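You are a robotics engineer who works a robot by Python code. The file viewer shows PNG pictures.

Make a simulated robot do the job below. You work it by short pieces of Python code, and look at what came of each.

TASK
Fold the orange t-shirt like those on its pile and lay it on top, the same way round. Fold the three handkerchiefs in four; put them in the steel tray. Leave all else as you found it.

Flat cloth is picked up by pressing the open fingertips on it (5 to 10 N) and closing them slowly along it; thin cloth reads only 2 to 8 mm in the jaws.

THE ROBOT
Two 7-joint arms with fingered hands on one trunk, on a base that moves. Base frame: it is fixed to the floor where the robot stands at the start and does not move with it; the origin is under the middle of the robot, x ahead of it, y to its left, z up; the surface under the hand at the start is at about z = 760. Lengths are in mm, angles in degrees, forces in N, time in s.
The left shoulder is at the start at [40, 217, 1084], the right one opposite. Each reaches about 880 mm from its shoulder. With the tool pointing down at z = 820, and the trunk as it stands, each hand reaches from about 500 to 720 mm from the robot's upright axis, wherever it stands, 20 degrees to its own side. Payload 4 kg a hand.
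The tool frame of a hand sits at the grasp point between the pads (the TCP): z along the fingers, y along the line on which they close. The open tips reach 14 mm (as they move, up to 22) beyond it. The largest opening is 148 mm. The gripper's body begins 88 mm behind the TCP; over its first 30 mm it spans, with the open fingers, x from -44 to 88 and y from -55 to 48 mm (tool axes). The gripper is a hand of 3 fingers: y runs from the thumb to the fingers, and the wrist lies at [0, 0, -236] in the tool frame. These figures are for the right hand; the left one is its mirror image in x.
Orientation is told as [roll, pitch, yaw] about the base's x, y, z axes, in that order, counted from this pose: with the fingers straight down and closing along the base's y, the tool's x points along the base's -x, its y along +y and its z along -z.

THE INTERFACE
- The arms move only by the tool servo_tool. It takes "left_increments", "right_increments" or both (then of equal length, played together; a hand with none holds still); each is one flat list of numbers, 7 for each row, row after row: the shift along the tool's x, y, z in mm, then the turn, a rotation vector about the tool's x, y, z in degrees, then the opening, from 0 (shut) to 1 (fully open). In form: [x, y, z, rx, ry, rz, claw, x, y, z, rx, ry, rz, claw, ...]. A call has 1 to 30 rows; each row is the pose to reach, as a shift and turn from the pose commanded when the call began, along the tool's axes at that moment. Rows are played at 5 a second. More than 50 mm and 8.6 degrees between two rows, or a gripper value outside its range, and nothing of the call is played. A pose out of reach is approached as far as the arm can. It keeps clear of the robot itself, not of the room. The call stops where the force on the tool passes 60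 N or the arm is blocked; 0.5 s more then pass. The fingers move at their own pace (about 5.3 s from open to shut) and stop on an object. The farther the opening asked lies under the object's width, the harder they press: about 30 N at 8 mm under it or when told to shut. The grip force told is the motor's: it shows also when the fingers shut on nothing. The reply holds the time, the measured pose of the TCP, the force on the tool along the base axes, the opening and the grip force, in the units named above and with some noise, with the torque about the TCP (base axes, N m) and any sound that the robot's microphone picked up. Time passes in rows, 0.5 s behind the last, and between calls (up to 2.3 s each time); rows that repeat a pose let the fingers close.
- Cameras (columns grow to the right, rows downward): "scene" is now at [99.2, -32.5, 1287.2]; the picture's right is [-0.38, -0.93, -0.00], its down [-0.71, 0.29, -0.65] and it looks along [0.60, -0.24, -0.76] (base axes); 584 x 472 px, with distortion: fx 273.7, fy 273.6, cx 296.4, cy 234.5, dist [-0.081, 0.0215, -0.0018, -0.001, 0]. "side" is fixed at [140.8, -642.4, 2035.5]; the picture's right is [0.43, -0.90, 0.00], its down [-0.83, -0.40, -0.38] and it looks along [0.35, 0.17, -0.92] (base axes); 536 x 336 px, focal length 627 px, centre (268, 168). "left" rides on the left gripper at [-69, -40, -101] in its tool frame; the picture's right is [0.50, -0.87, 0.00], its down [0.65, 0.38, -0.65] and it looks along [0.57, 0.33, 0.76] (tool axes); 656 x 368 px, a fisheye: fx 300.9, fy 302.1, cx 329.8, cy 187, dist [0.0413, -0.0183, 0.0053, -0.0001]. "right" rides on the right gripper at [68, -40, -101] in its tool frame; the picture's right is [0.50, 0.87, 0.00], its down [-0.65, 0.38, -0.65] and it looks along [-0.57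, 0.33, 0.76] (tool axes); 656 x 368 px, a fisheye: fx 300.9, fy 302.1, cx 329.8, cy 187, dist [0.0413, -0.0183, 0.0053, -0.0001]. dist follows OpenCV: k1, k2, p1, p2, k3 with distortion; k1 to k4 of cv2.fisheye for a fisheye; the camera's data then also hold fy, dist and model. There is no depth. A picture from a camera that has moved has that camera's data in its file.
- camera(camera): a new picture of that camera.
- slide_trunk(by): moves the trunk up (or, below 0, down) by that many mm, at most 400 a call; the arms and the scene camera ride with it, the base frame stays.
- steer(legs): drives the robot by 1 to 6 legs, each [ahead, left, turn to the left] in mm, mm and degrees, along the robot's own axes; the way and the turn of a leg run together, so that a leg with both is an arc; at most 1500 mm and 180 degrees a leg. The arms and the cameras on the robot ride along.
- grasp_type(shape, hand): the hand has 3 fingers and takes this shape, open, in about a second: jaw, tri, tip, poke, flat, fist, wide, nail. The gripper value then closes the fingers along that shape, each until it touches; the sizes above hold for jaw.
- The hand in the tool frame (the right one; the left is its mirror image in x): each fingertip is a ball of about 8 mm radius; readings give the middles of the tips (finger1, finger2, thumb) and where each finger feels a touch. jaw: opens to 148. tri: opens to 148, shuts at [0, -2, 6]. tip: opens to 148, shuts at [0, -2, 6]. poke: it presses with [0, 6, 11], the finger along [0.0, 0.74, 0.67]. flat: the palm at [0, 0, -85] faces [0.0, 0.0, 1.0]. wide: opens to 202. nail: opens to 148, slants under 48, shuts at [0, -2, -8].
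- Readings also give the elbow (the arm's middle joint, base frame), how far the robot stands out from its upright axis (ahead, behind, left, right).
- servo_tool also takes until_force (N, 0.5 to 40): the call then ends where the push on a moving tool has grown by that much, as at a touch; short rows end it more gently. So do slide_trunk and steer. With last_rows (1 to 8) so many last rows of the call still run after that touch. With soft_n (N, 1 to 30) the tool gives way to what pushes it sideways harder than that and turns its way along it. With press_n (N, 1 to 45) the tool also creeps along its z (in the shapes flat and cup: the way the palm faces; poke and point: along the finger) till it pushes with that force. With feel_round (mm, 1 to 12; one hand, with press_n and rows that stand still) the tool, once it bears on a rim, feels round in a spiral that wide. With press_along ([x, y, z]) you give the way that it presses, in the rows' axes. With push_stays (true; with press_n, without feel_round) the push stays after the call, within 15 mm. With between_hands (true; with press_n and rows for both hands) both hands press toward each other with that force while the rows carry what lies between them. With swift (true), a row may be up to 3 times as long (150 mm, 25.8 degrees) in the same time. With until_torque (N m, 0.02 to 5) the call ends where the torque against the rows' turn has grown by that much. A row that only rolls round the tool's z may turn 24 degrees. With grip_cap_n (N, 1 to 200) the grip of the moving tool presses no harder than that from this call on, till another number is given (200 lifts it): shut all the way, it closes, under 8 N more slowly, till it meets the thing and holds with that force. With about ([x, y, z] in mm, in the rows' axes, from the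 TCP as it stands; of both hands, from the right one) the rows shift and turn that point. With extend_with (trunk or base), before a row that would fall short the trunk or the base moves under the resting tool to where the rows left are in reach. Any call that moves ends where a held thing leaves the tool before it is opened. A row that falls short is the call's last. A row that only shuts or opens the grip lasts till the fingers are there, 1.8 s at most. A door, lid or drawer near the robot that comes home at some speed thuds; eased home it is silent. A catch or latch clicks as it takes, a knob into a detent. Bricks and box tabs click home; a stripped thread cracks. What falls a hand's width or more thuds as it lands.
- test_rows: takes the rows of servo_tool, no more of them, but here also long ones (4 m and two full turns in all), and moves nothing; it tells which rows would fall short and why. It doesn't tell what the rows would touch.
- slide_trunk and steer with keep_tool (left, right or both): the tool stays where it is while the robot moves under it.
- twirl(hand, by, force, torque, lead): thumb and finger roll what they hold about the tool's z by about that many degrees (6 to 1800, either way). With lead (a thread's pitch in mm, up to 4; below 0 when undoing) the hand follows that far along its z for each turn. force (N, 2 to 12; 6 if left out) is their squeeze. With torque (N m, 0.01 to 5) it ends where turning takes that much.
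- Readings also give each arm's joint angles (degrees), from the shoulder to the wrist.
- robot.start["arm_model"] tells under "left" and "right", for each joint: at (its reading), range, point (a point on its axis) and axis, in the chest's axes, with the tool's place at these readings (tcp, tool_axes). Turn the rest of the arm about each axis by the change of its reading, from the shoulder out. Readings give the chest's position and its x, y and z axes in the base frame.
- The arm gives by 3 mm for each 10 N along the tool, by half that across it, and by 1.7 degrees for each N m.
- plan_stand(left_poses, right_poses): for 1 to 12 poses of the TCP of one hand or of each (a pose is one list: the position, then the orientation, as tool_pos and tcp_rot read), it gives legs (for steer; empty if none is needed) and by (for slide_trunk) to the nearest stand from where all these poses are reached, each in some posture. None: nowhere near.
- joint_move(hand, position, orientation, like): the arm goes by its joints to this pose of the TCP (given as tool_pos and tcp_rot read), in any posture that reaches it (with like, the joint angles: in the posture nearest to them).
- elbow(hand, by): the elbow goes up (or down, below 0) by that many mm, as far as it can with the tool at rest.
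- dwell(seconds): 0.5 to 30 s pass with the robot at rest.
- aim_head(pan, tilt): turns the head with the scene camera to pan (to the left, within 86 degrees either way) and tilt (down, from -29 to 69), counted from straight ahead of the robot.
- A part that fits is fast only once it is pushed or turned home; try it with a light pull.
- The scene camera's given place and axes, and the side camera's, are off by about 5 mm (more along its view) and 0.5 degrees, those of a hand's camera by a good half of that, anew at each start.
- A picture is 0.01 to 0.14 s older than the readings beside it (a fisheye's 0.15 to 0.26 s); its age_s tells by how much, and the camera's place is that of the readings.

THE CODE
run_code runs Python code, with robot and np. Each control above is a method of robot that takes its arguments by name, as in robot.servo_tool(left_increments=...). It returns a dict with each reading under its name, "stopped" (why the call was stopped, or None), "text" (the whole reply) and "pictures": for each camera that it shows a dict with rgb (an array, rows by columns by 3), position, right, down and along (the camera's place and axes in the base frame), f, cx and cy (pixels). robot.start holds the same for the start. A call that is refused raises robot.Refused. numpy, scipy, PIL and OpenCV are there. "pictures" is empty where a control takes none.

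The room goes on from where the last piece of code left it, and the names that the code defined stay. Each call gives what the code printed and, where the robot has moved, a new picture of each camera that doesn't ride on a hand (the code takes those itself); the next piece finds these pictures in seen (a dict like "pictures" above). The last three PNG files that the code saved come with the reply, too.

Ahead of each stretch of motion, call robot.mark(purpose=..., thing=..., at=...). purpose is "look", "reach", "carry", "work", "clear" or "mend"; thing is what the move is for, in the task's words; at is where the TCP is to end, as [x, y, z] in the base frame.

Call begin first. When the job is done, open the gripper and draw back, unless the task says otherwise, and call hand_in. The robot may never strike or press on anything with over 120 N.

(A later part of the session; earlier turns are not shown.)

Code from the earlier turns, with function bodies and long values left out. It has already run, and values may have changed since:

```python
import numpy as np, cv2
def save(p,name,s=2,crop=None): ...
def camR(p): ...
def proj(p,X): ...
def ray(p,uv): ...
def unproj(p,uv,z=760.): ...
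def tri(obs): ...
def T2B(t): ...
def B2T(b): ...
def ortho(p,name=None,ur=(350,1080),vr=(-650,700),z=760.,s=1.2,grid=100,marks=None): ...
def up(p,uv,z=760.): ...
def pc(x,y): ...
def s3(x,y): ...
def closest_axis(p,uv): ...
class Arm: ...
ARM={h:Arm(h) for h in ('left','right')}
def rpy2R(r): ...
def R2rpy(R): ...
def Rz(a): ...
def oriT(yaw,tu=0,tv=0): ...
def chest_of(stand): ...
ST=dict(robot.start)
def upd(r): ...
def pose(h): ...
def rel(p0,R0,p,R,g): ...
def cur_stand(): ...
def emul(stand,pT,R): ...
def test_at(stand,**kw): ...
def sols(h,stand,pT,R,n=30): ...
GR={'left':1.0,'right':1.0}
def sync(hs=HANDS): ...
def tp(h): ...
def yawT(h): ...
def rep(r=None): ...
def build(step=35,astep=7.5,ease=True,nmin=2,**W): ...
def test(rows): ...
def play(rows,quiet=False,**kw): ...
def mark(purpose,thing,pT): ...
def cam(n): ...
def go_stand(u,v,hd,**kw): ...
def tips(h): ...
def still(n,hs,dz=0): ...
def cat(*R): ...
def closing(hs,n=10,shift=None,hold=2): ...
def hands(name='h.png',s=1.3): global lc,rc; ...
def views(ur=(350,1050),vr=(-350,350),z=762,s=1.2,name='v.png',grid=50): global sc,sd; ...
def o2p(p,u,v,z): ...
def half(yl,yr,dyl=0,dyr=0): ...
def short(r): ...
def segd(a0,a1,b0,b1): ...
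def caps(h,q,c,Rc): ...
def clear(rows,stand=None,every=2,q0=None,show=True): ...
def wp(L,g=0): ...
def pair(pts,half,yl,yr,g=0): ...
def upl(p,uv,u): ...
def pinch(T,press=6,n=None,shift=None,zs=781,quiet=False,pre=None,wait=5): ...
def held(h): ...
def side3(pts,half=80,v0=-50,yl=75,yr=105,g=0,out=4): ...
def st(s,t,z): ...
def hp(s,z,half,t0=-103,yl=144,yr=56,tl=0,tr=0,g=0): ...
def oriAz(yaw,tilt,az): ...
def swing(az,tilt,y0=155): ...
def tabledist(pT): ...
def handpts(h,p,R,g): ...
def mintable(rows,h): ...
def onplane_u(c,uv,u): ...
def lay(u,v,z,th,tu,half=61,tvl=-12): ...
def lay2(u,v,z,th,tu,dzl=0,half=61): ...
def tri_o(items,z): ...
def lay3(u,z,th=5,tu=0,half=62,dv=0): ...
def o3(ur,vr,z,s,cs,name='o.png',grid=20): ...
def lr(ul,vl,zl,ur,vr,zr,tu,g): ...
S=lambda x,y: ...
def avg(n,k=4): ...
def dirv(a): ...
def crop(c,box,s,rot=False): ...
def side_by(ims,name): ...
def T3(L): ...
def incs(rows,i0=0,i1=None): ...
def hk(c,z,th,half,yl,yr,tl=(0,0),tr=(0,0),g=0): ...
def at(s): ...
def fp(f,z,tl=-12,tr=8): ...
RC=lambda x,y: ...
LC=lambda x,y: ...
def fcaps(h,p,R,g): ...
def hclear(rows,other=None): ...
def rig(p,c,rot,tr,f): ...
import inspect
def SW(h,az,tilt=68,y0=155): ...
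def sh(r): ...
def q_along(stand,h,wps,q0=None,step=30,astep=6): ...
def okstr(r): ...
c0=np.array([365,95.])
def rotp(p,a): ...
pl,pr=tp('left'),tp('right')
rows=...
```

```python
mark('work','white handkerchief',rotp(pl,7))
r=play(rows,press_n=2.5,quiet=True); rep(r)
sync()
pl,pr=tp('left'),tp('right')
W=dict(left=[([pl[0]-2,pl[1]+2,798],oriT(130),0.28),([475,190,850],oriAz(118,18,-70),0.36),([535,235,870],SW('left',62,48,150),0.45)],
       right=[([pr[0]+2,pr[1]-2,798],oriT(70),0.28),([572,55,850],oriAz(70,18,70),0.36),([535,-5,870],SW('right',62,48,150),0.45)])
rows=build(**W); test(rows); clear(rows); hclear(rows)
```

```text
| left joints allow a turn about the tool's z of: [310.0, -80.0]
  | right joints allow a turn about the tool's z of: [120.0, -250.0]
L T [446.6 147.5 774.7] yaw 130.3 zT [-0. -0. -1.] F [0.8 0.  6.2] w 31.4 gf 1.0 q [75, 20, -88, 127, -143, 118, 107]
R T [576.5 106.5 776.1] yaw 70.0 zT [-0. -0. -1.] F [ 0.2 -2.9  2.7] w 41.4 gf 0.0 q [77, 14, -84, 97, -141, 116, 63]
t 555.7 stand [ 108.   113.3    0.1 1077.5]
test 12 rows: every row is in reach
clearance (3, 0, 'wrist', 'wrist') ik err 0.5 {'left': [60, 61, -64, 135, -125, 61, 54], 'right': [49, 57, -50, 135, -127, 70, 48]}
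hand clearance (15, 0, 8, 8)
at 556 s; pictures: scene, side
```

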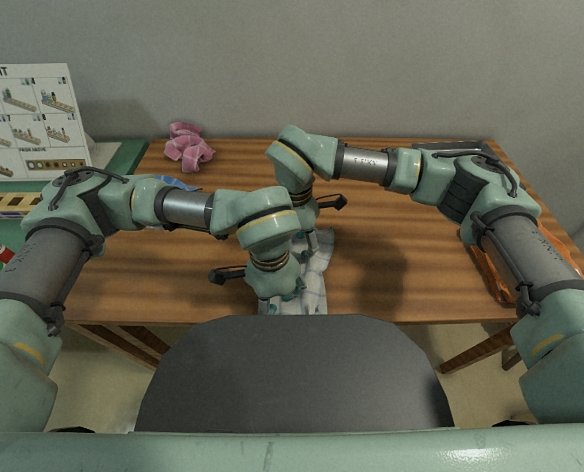

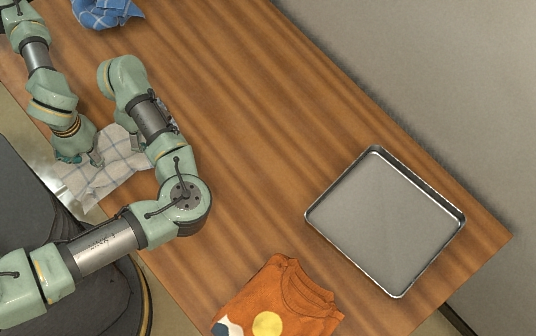

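```python
mark('clear','white handkerchief',[535,235,870])
r=play(rows,quiet=True); rep(r)
mark('reach','white handkerchief',[317,240,870])
r=go_stand(-110,118,0); rep(r)
views((300,750),(-100,330),765,2.0)
hands('h.png',1.2)
```

```text
| left joints allow a turn about the tool's z of: [290.0, -170.0]
  | right joints allow a turn about the tool's z of: [170.0, -290.0]
L T [535.5 235.  868.4] yaw 96.6 zT [ 0.35 -0.65 -0.67] F [-0.1 -0.6  0. ] w 65.5 gf 0.0 q [59, 62, -63, 136, -125, 61, 54]
R T [535.9  -5.1 868.8] yaw 83.3 zT [ 0.35  0.66 -0.67] F [-0.1 -3.3 -3.2] w 65.6 gf 0.0 q [50, 57, -50, 136, -128, 70, 48]
t 558.9 stand [ 108.   113.3    0.1 1077.4]
L T [317.5 240.2 868.2] yaw 96.5 zT [ 0.35 -0.65 -0.67] F [ 0.3 -0.5 -0.1] w 65.5 gf 0.0 q [59, 62, -63, 136, -125, 61, 54]
R T [317.3  -0.5 868.3] yaw 83.1 zT [ 0.35  0.66 -0.67] F [-0.9 -3.4 -3.2] w 65.6 gf 0.0 q [50, 57, -50, 136, -128, 70, 48]
t 561.3 stand [-111.   117.8   -0.2 1077.4]
L T [317.5 240.2 868.2] yaw 96.5 zT [ 0.35 -0.65 -0.67] F [ 0.3 -0.5 -0.1] w 65.5 gf 0.0 q [59, 62, -63, 136, -125, 61, 54]
R T [317.3  -0.5 868.3] yaw 83.1 zT [ 0.35  0.66 -0.67] F [-0.9 -3.4 -3.2] w 65.6 gf 0.0 q [50, 57, -50, 136, -128, 70, 48]
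t 561.3 stand [-111.   117.8   -0.2 1077.4]
at 561 s; pictures: scene, side, v.png, h.png
```

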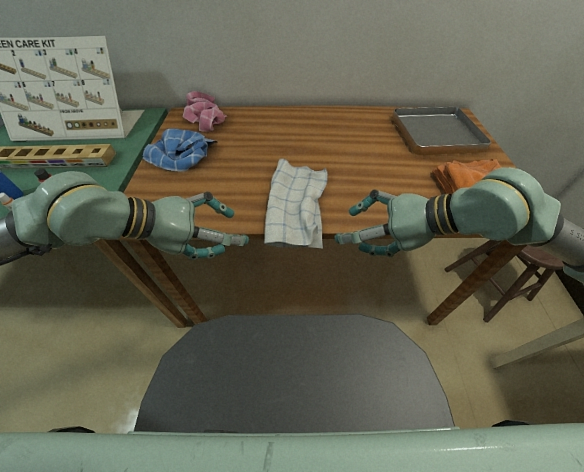

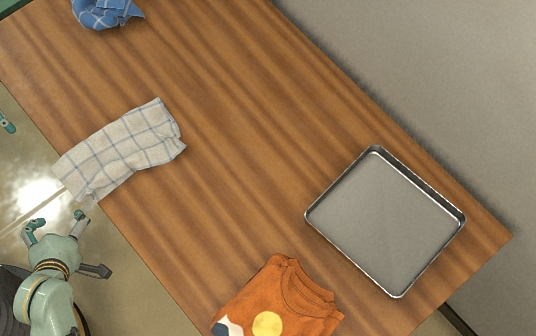

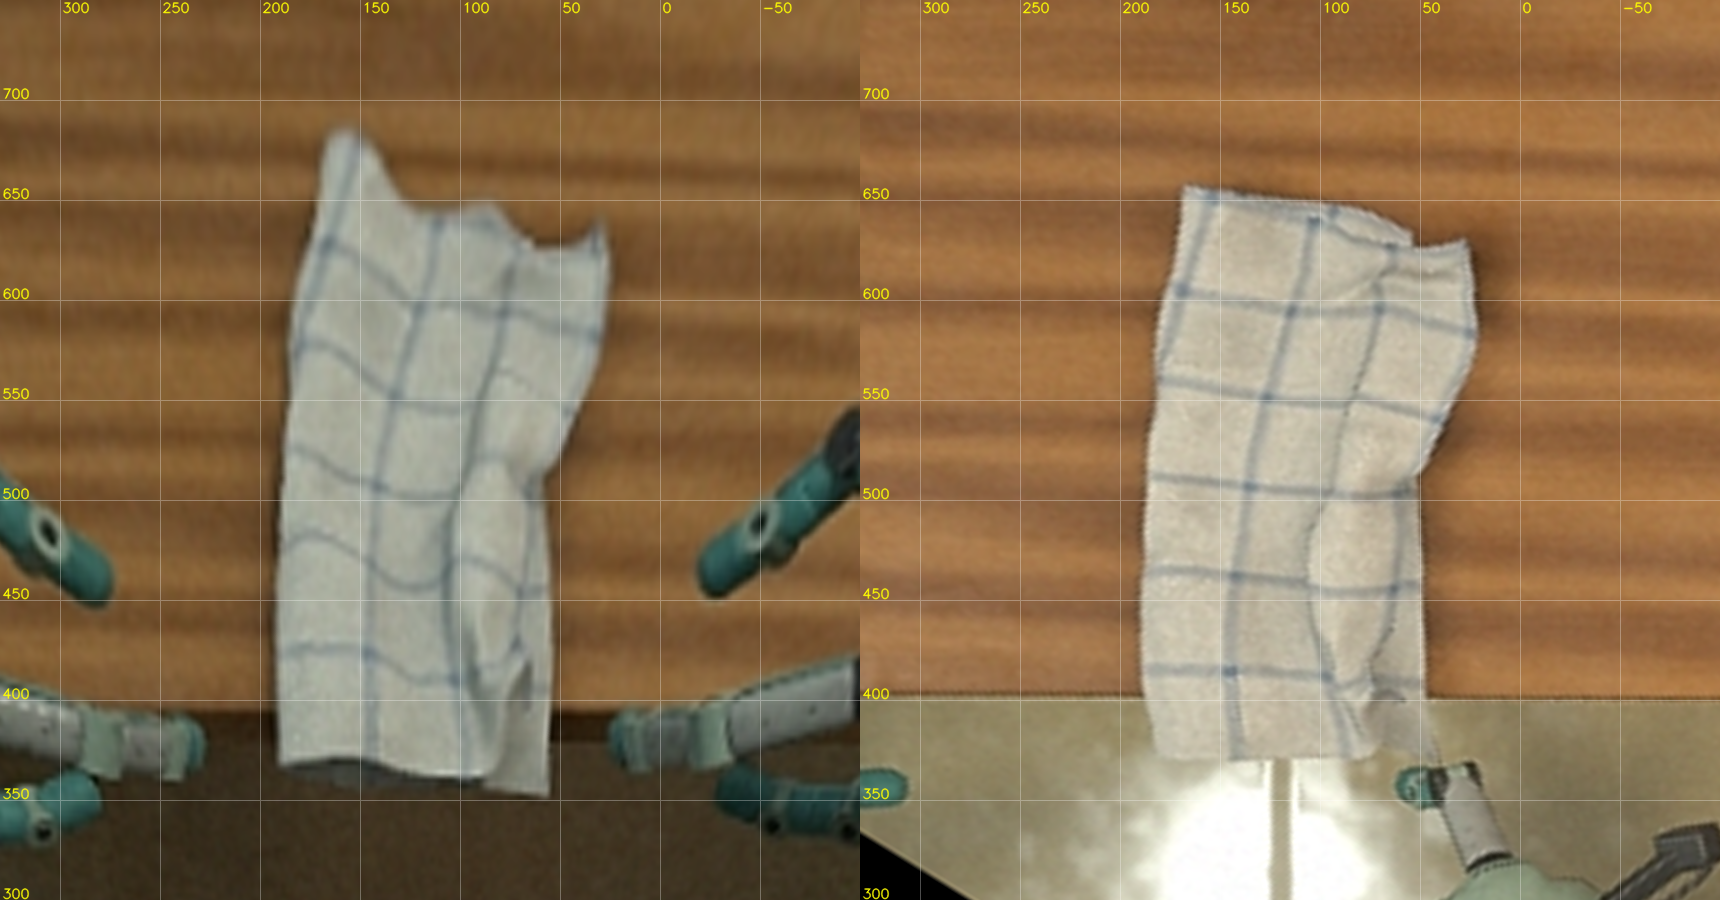

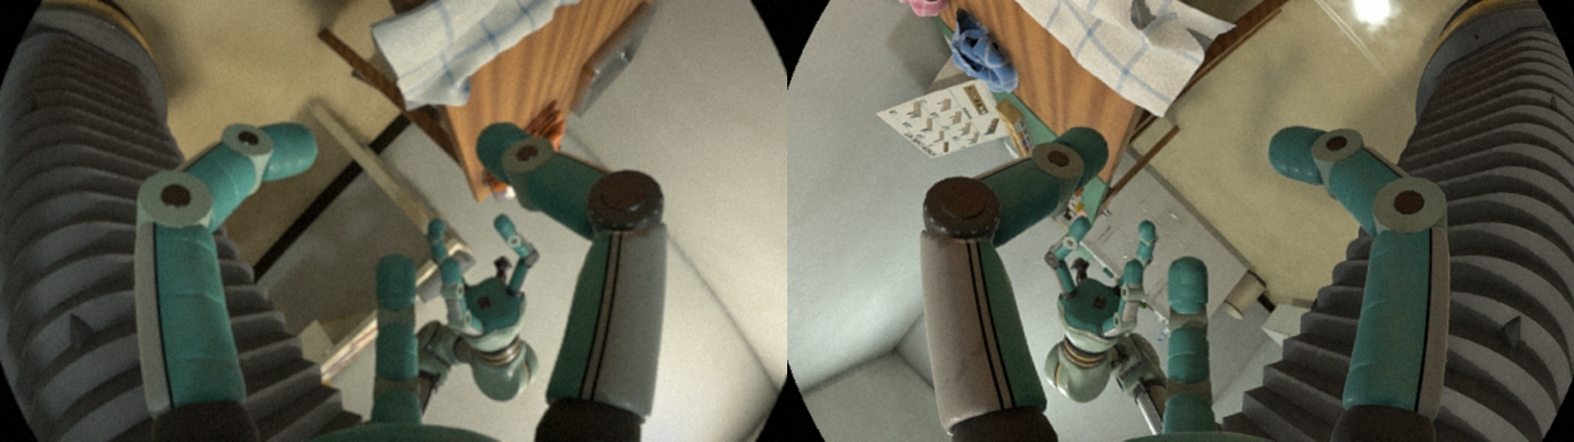

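```python
rc=avg('right',4); lc=avg('left',4); sc=avg('scene',4); sd=avg('side',4)
side_by([crop(rc,(190,0,390,130),5),crop(lc,(290,0,490,130),5)],'a.png')
side_by([crop(sc,(250,150,340,260),8),crop(sd,(40,110,150,220),8)],'b.png')
```

```text
at 561 s; pictures: b.png
```

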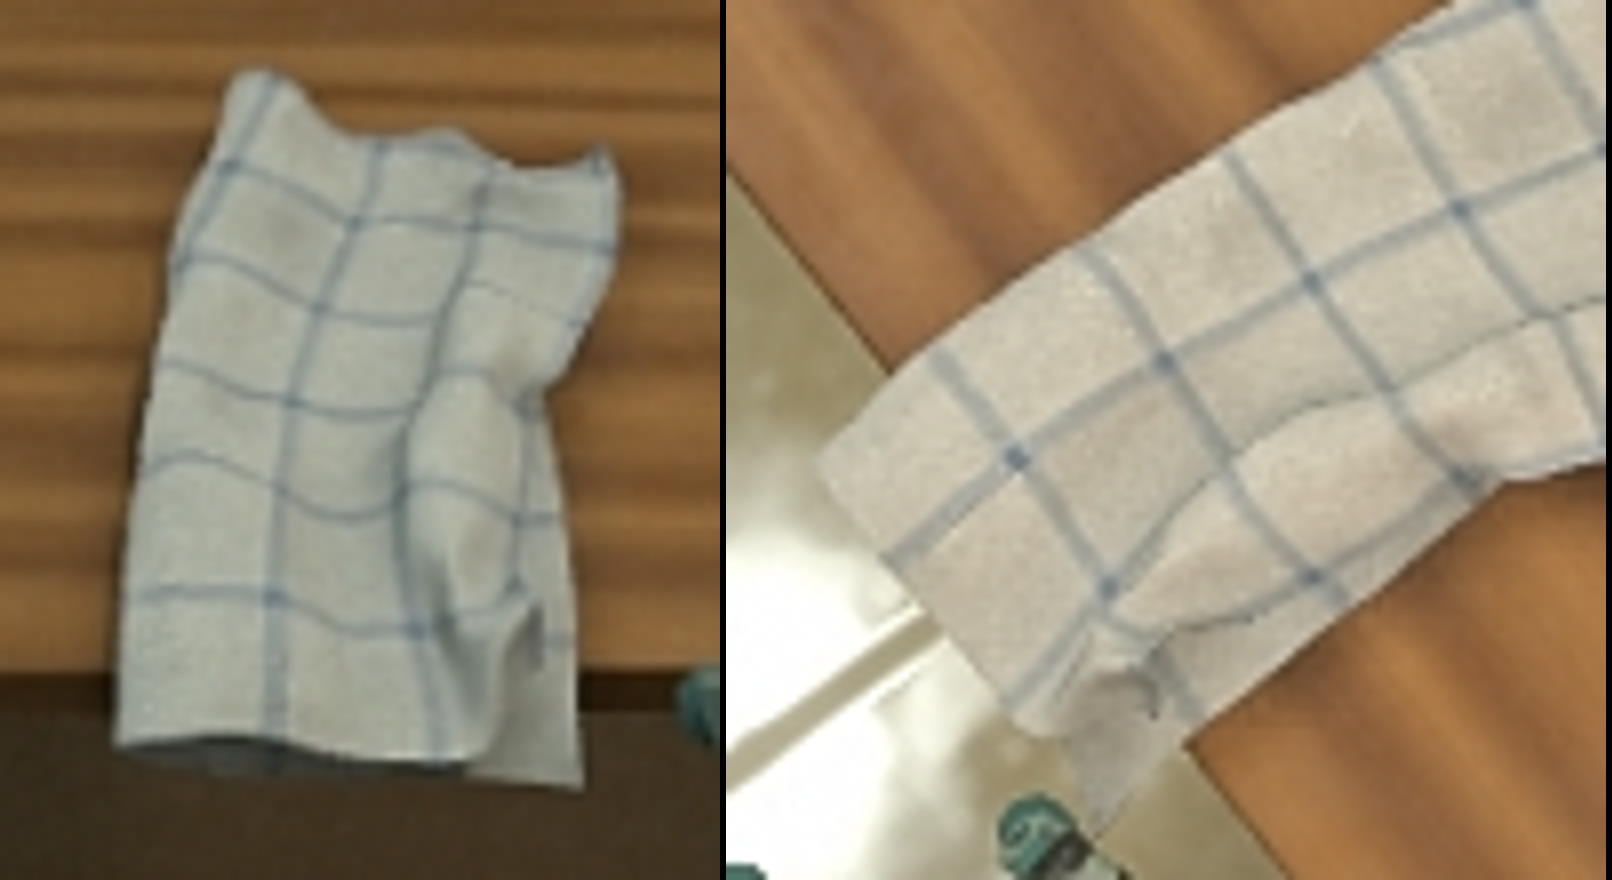

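```python
side_by([crop(rc,(190,0,390,130),4),crop(lc,(290,0,490,130),4)],'c1.png')
print('near crease corner',T3([(sc,(250+115/8,150+742/8)),(sd,(40+(818-726)/8,110+462/8))]))
print('top layer edge bend',T3([(sc,(250+485/8,150+752/8)),(sd,(40+(1045-726)/8,110+735/8))]))
print('lower corner',T3([(sc,(250+583/8,150+787/8)),(sd,(40+(1100-726)/8,110+832/8))]))
print('x1',T3([(sc,(250+275/8,150+598/8)),(sd,(40+(1017-726)/8,110+458/8))]))
print('x2',T3([(sc,(250+420/8,150+630/8)),(sd,(40+(1108-726)/8,110+585/8))]))
```

```text
near crease corner (array([374., 188., 753.]), [3.2, 3.2])
top layer edge bend (array([375.,  81., 748.]), [0.8, 0.8])
lower corner (array([370.,  52., 737.]), [0.1, 0.1])
x1 (array([416., 142., 771.]), [1.8, 1.8])
x2 (array([413., 100., 759.]), [0.6, 0.6])
at 561 s; pictures: c1.png
```

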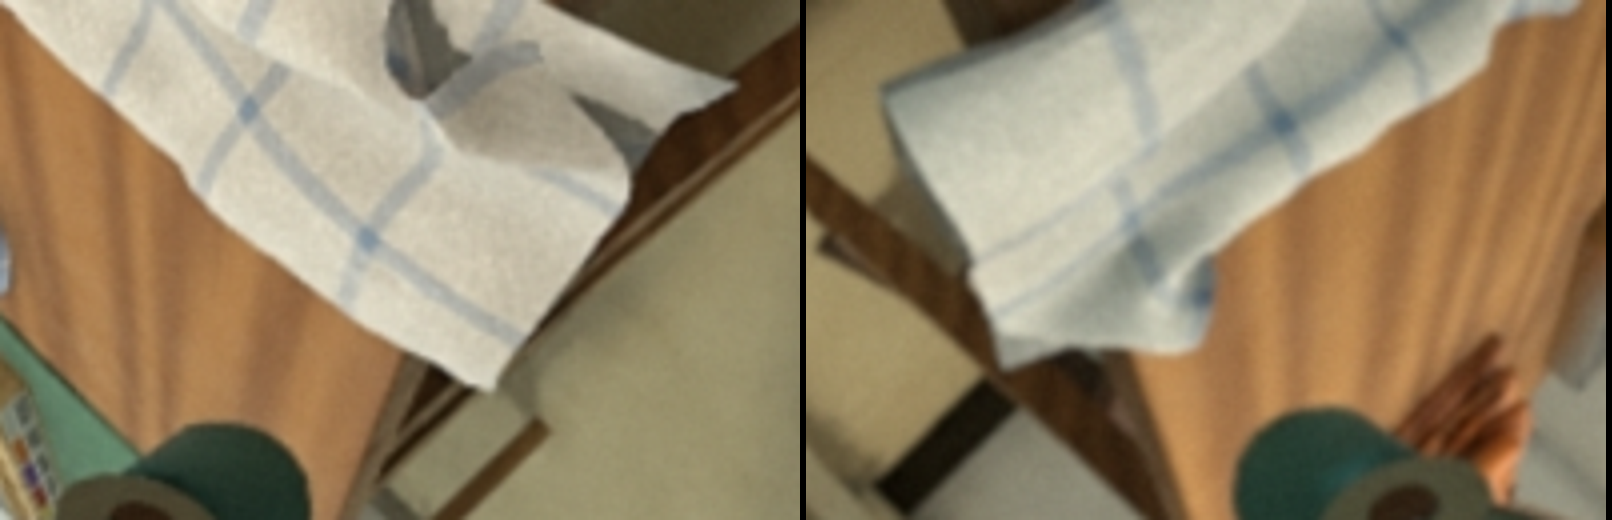

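```python
print('crease corner',T3([(rc,(190+493/4,388/4)),(lc,(290+(883-806)/4,92/4))]))
print('lower corner',T3([(rc,(190+737/4,88/4)),(lc,(290+(1003-806)/4,370/4))]))
print('top bend',T3([(rc,(190+630/4,178/4)),(lc,(290+(997-806)/4,332/4))]))
print('x2',T3([(rc,(190+432/4,150/4)),(lc,(290+(1135-806)/4,235/4))]))
for h,v in (('left',170),('right',82)):
  for g in (0.45,0.2,0):
    print(h,g,{k:np.round(c).tolist() for k,(c,rad) in handpts(h,T2B(np.array([388,v,770.])),SW(h,50,66,150),g).items() if k[:3]=='tip' or k=='cam'})
```

```text
crease corner (array([372., 189., 759.]), [2.3, 2.3])
lower corner (array([365.,  48., 746.]), [1.5, 1.5])
top bend (array([369.,  81., 754.]), [0.1, 0.1])
x2 (array([407., 100., 770.]), [1.0, 1.0])
left 0.45 {'cam': [370.0, 301.0, 776.0], 'tip0': [424.0, 182.0, 786.0], 'tip1': [370.0, 136.0, 786.0], 'tip2': [381.0, 179.0, 730.0]}
left 0.2 {'cam': [370.0, 301.0, 776.0], 'tip0': [410.0, 175.0, 778.0], 'tip1': [379.0, 150.0, 778.0], 'tip2': [386.0, 173.0, 747.0]}
left 0 {'cam': [370.0, 301.0, 776.0], 'tip0': [398.0, 169.0, 771.0], 'tip1': [387.0, 160.0, 771.0], 'tip2': [389.0, 168.0, 760.0]}
right 0.45 {'cam': [370.0, -49.0, 776.0], 'tip0': [424.0, 70.0, 786.0], 'tip1': [381.0, 73.0, 730.0], 'tip2': [370.0, 116.0, 786.0]}
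right 0.2 {'cam': [370.0, -49.0, 776.0], 'tip0': [410.0, 77.0, 778.0], 'tip1': [386.0, 79.0, 747.0], 'tip2': [379.0, 102.0, 778.0]}
right 0 {'cam': [370.0, -49.0, 776.0], 'tip0': [398.0, 83.0, 771.0], 'tip1': [389.0, 84.0, 760.0], 'tip2': [387.0, 92.0, 771.0]}
at 561 s; pictures: none, as the robot has not moved
```

```python
W=dict(left=[([338,222,800],SW('left',56,60,150),0.42),([362,202,772],SW('left',51,66,150),0.42),([387,173,770],SW('left',50,66,150),0.42)],
       right=[([336,24,802],SW('right',56,60,150),0.5),([360,49,774],SW('right',51,66,150),0.5),([387,81,773],SW('right',50,66,150),0.5)])
rows=build(step=22,**W); test(rows); clear(rows); d=hclear(rows); print(mintable(rows,'left'),mintable(rows,'right'))
```

```text
test 10 rows: every row is in reach
clearance (47, 9, 'palm', 'palm') ik err 0.5 {'left': [33, 44, -58, 120, -160, 38, 73], 'right': [27, 38, -48, 120, -156, 46, 59]}
hand clearance (5, 9, 2, 4)
{'cam': (13, 9), 'body': (36, 9), 'tip0': (17, 8), 'kn0': (40, 9), 'tip1': (32, 9), 'kn1': (73, 9), 'tip2': (12, 9), 'kn2': (37, 9)} {'cam': (15, 9), 'body': (38, 9), 'tip0': (23, 7), 'kn0': (44, 7), 'tip1': (13, 9), 'kn1': (38, 9), 'tip2': (38, 9), 'kn2': (76, 9)}
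at 561 s; pictures: scene, side
```

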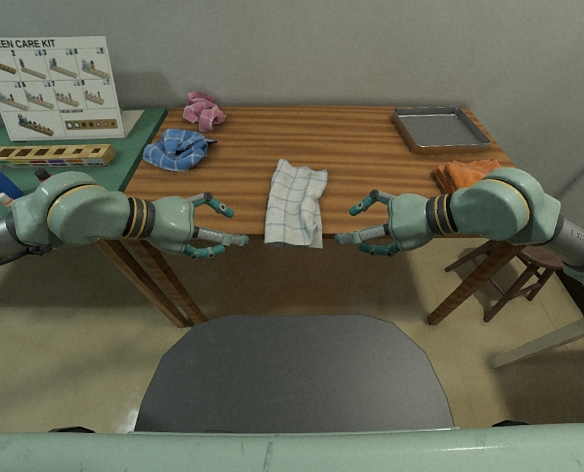

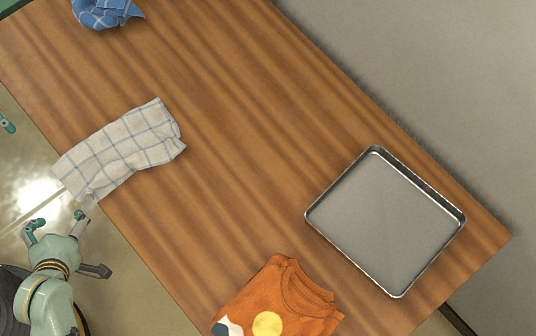

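```python
mark('reach','white handkerchief',[387,173,770])
r=play(rows,quiet=True); rep(r)
hands('h.png',1.4)
sc=cam('scene'); sd=cam('side')
side_by([crop(sc,(220,150,370,280),6),crop(sd,(0,100,150,230),6)],'b.png')
```

```text
| left joints allow a turn about the tool's z of: [250.0, -170.0]
  | right joints allow a turn about the tool's z of: [150.0, -250.0]
L T [386.8 173.5 769.8] yaw 116.8 zT [ 0.59 -0.7  -0.41] F [ 0.4 -1.6 -0.7] w 62.2 gf 0.0 q [29, 44, -54, 121, -158, 40, 68]
R T [386.7  81.  773.1] yaw 63.2 zT [ 0.59  0.7  -0.41] F [-0.7 -4.8 -3.4] w 73.6 gf 0.0 q [26, 37, -47, 121, -157, 48, 58]
t 563.9 stand [-111.   117.8   -0.2 1077.3]
at 564 s; pictures: scene, side, h.png, b.png
```

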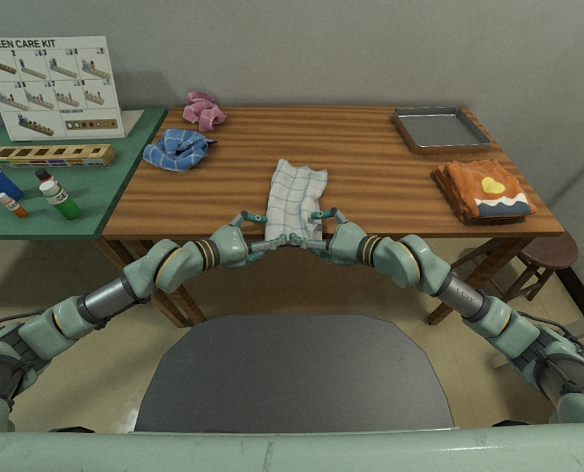

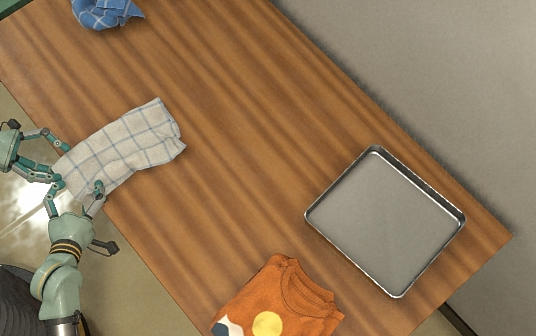

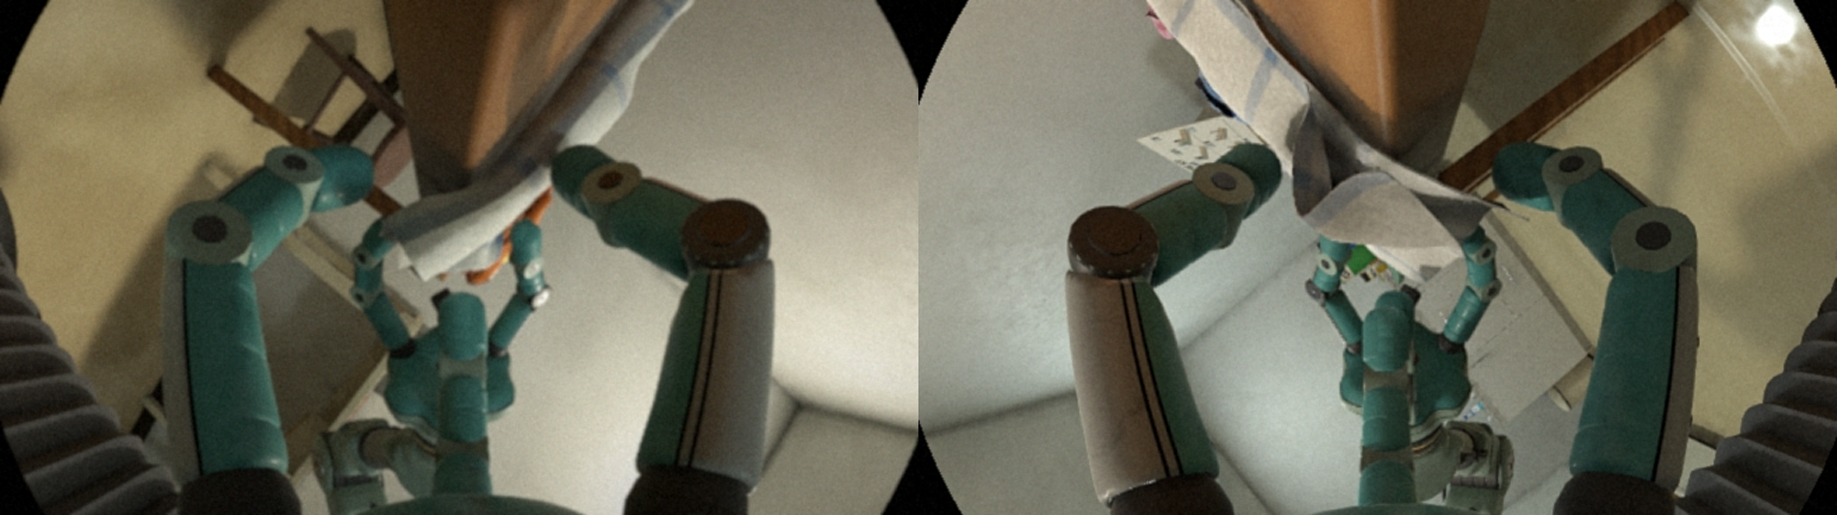

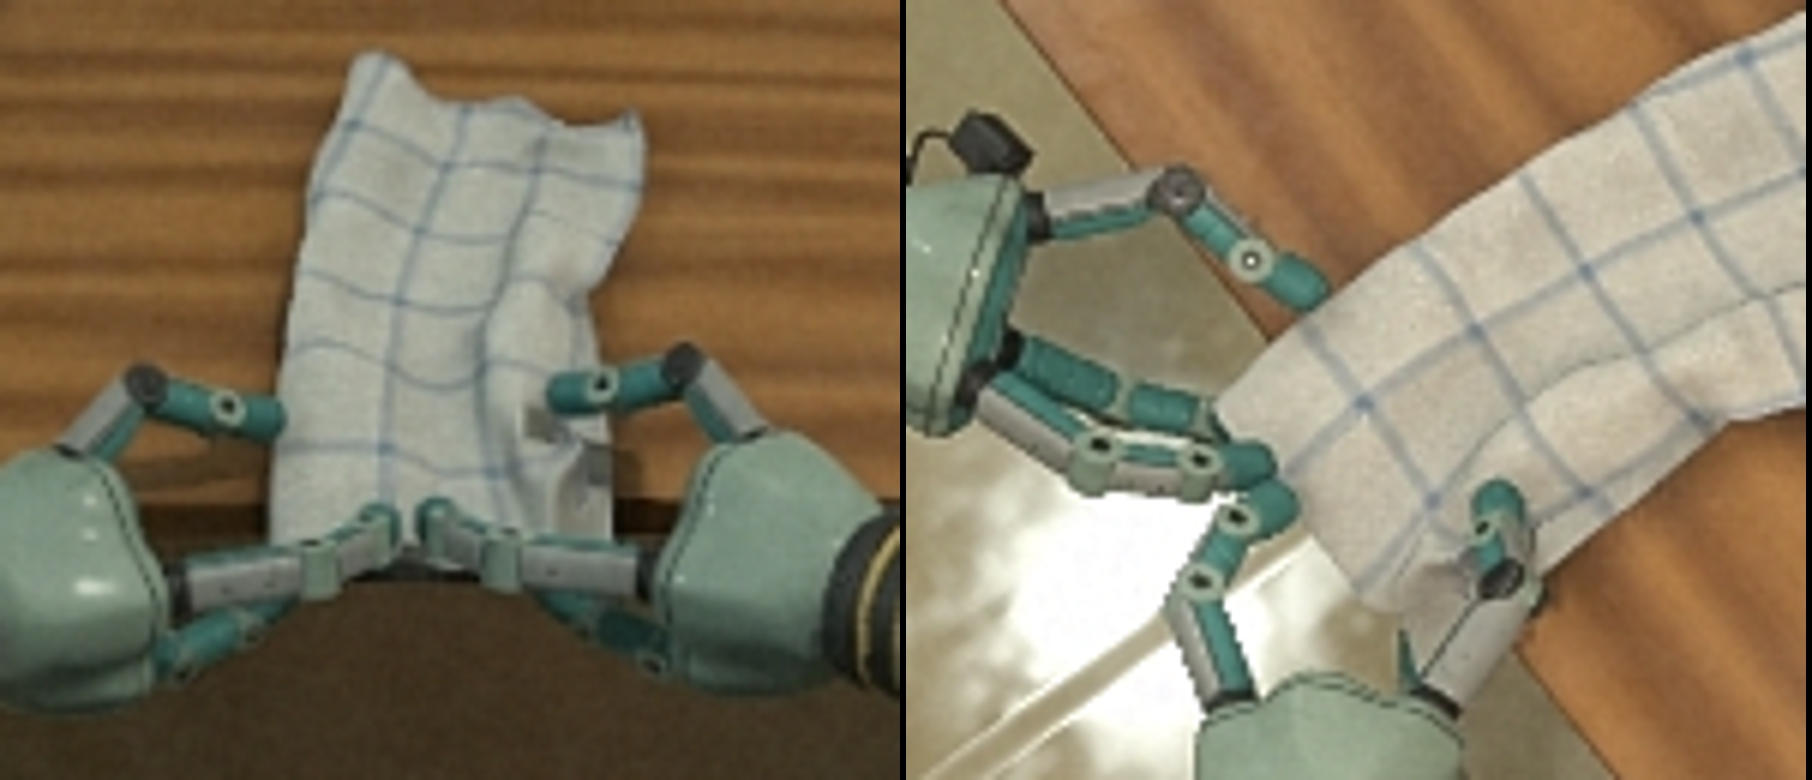

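```python
mark('reach','white handkerchief',[391,171,782])
RL,RR=SW('left',50,66,150),SW('right',50,66,150)
N=15
gl=[0.42,0.42,0.41,0.39,0.36,0.32,0.28,0.24,0.2,0.16,0.12,0.08,0.04,0,0,0]
gr=[0.48,0.45,0.42,0.39,0.36,0.32,0.28,0.24,0.2,0.16,0.12,0.08,0.04,0,0,0]
zl=np.interp(range(16),[0,1,2,15],[777,783,785,783]); zr=np.interp(range(16),[0,3,15],[774,779,782])
ul=np.interp(range(16),[0,2,11,15],[387,387,392,392]); vl=np.interp(range(16),[0,1,7,15],[174,174,170,170]); vr=np.interp(range(16),[0,4,10,15],[81,81,84,84])
rows={'left':[(T2B(np.array([ul[i],vl[i],zl[i]])),RL,gl[i]) for i in range(16)],'right':[(T2B(np.array([ul[i],vr[i],zr[i]])),RR,gr[i]) for i in range(16)]}
hclear(rows); print(mintable(rows,'left'),mintable(rows,'right'))
r=play(rows,quiet=True); rep(r)
hands('h.png',1.4)
sc=cam('scene'); sd=cam('side')
side_by([crop(sc,(220,150,370,280),6),crop(sd,(0,100,150,230),6)],'b.png')
```

```text
hand clearance (6, 0, 2, 4)
{'cam': (17, 0), 'body': (41, 15), 'tip0': (16, 14), 'kn0': (47, 15), 'tip1': (18, 15), 'kn1': (68, 15), 'tip2': (3, 9), 'kn2': (29, 15)} {'cam': (15, 0), 'body': (39, 0), 'tip0': (15, 14), 'kn0': (45, 0), 'tip1': (2, 10), 'kn1': (29, 15), 'tip2': (16, 13), 'kn2': (67, 14)}
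  | left joints allow a turn about the tool's z of: [250.0, -170.0]
  | right joints allow a turn about the tool's z of: [170.0, -250.0]
L T [391.7 169.9 783.6] yaw 116.7 zT [ 0.59 -0.7  -0.41] F [ 0.4 -1.7 -0.3] w 10.8 gf 29.7 q [31, 43, -53, 122, -157, 43, 67]
R T [391.7  83.8 782.3] yaw 63.3 zT [ 0.59  0.7  -0.41] F [-0.8 -4.5 -3.9] w 14.2 gf 30.3 q [27, 37, -47, 121, -157, 49, 58]
t 570.3 stand [-110.9  117.9   -0.2 1077.3]
at 570 s; pictures: scene, side, h.png, b.png
```

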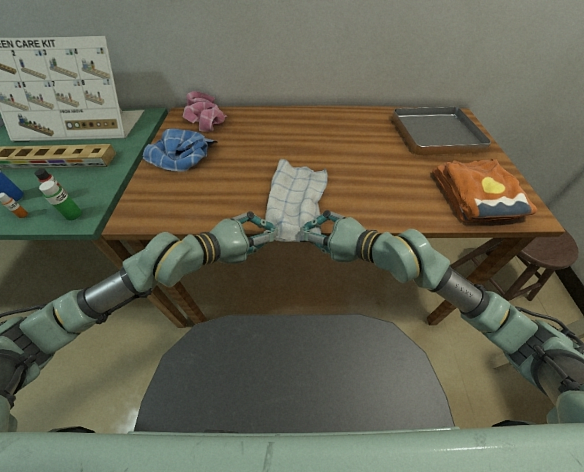

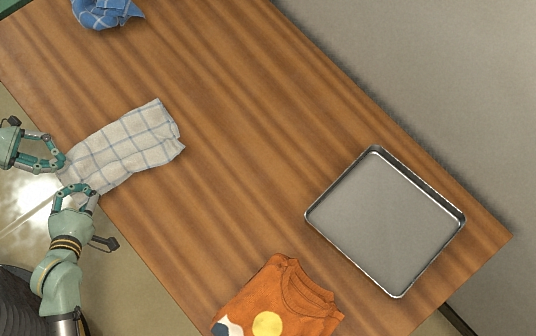

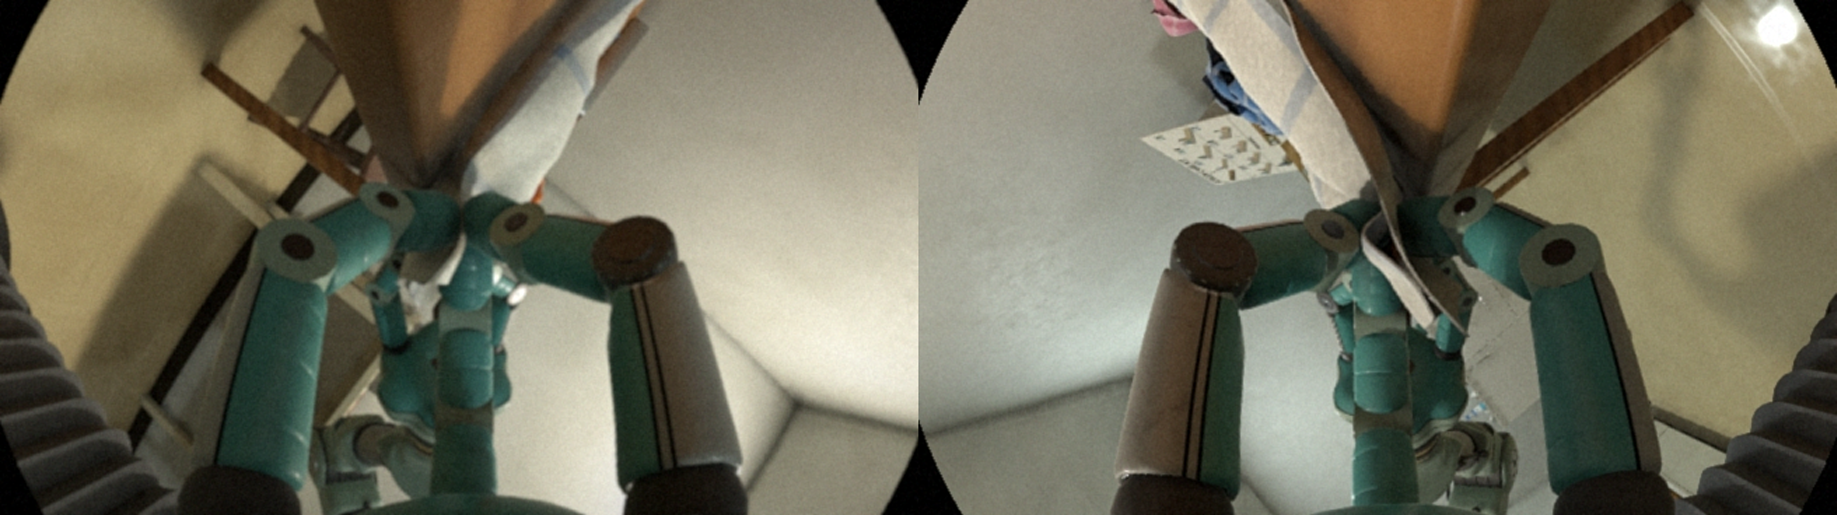

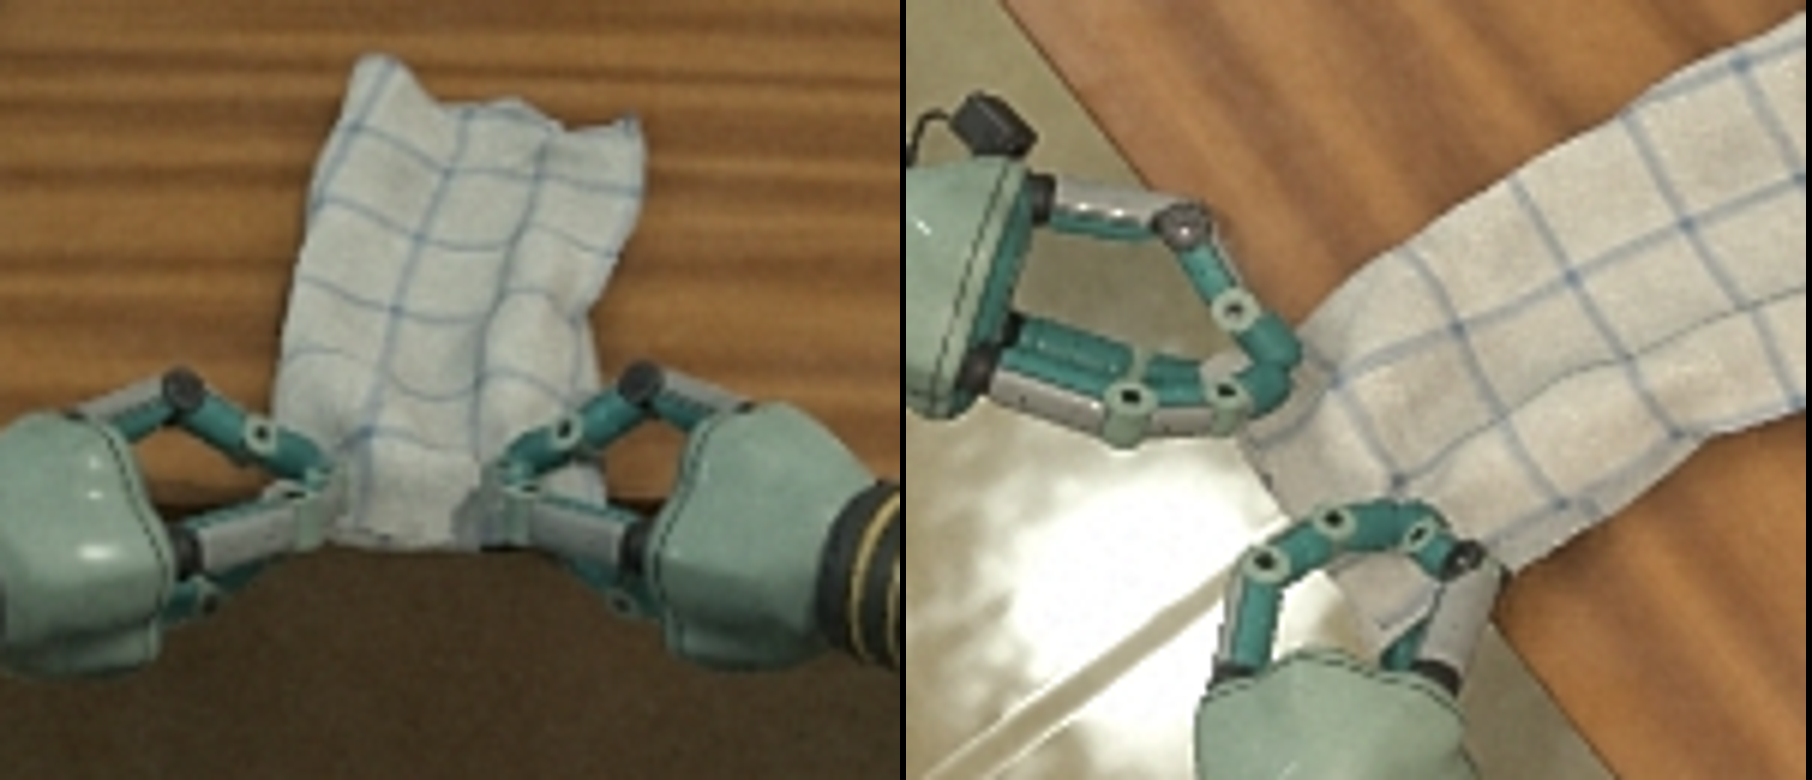

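```python
mark('carry','white handkerchief',[450,170,900])
W=dict(left=[([398,170,815],SW('left',52,62,150),0),([445,170,895],SW('left',55,50,150),0)],
       right=[([398,84,814],SW('right',52,62,150),0),([445,84,895],SW('right',55,50,150),0)])
rows=build(step=22,**W); test(rows); clear(rows); hclear(rows)
r=play(rows,quiet=True); rep(r)
hands('h.png',1.4)
sc=cam('scene'); sd=cam('side')
side_by([crop(sc,(220,120,370,280),5),crop(sd,(0,70,200,230),5)],'b.png')
```

```text
test 8 rows: every row is in reach
clearance (34, 7, 'palm', 'palm') ik err 0.3 {'left': [65, 40, -61, 113, -133, 70, 54], 'right': [60, 35, -54, 113, -138, 77, 49]}
hand clearance (31, 7, 3, 5)
  | left joints allow a turn about the tool's z of: [320.0, -150.0]
  | right joints allow a turn about the tool's z of: [150.0, -320.0]
L T [444.5 169.4 895.7] yaw 104.6 zT [ 0.44 -0.63 -0.64] F [-0.3 -0.9  0.2] w 10.8 gf 29.8 q [65, 41, -61, 115, -133, 70, 54]
R T [444.4  84.3 895.4] yaw 75.5 zT [ 0.44  0.63 -0.65] F [-0.7 -2.8 -3.6] w 14.2 gf 29.8 q [61, 35, -54, 114, -139, 78, 50]
t 572.5 stand [-111.   117.8   -0.2 1077.3]
at 573 s; pictures: scene, side, h.png, b.png
```

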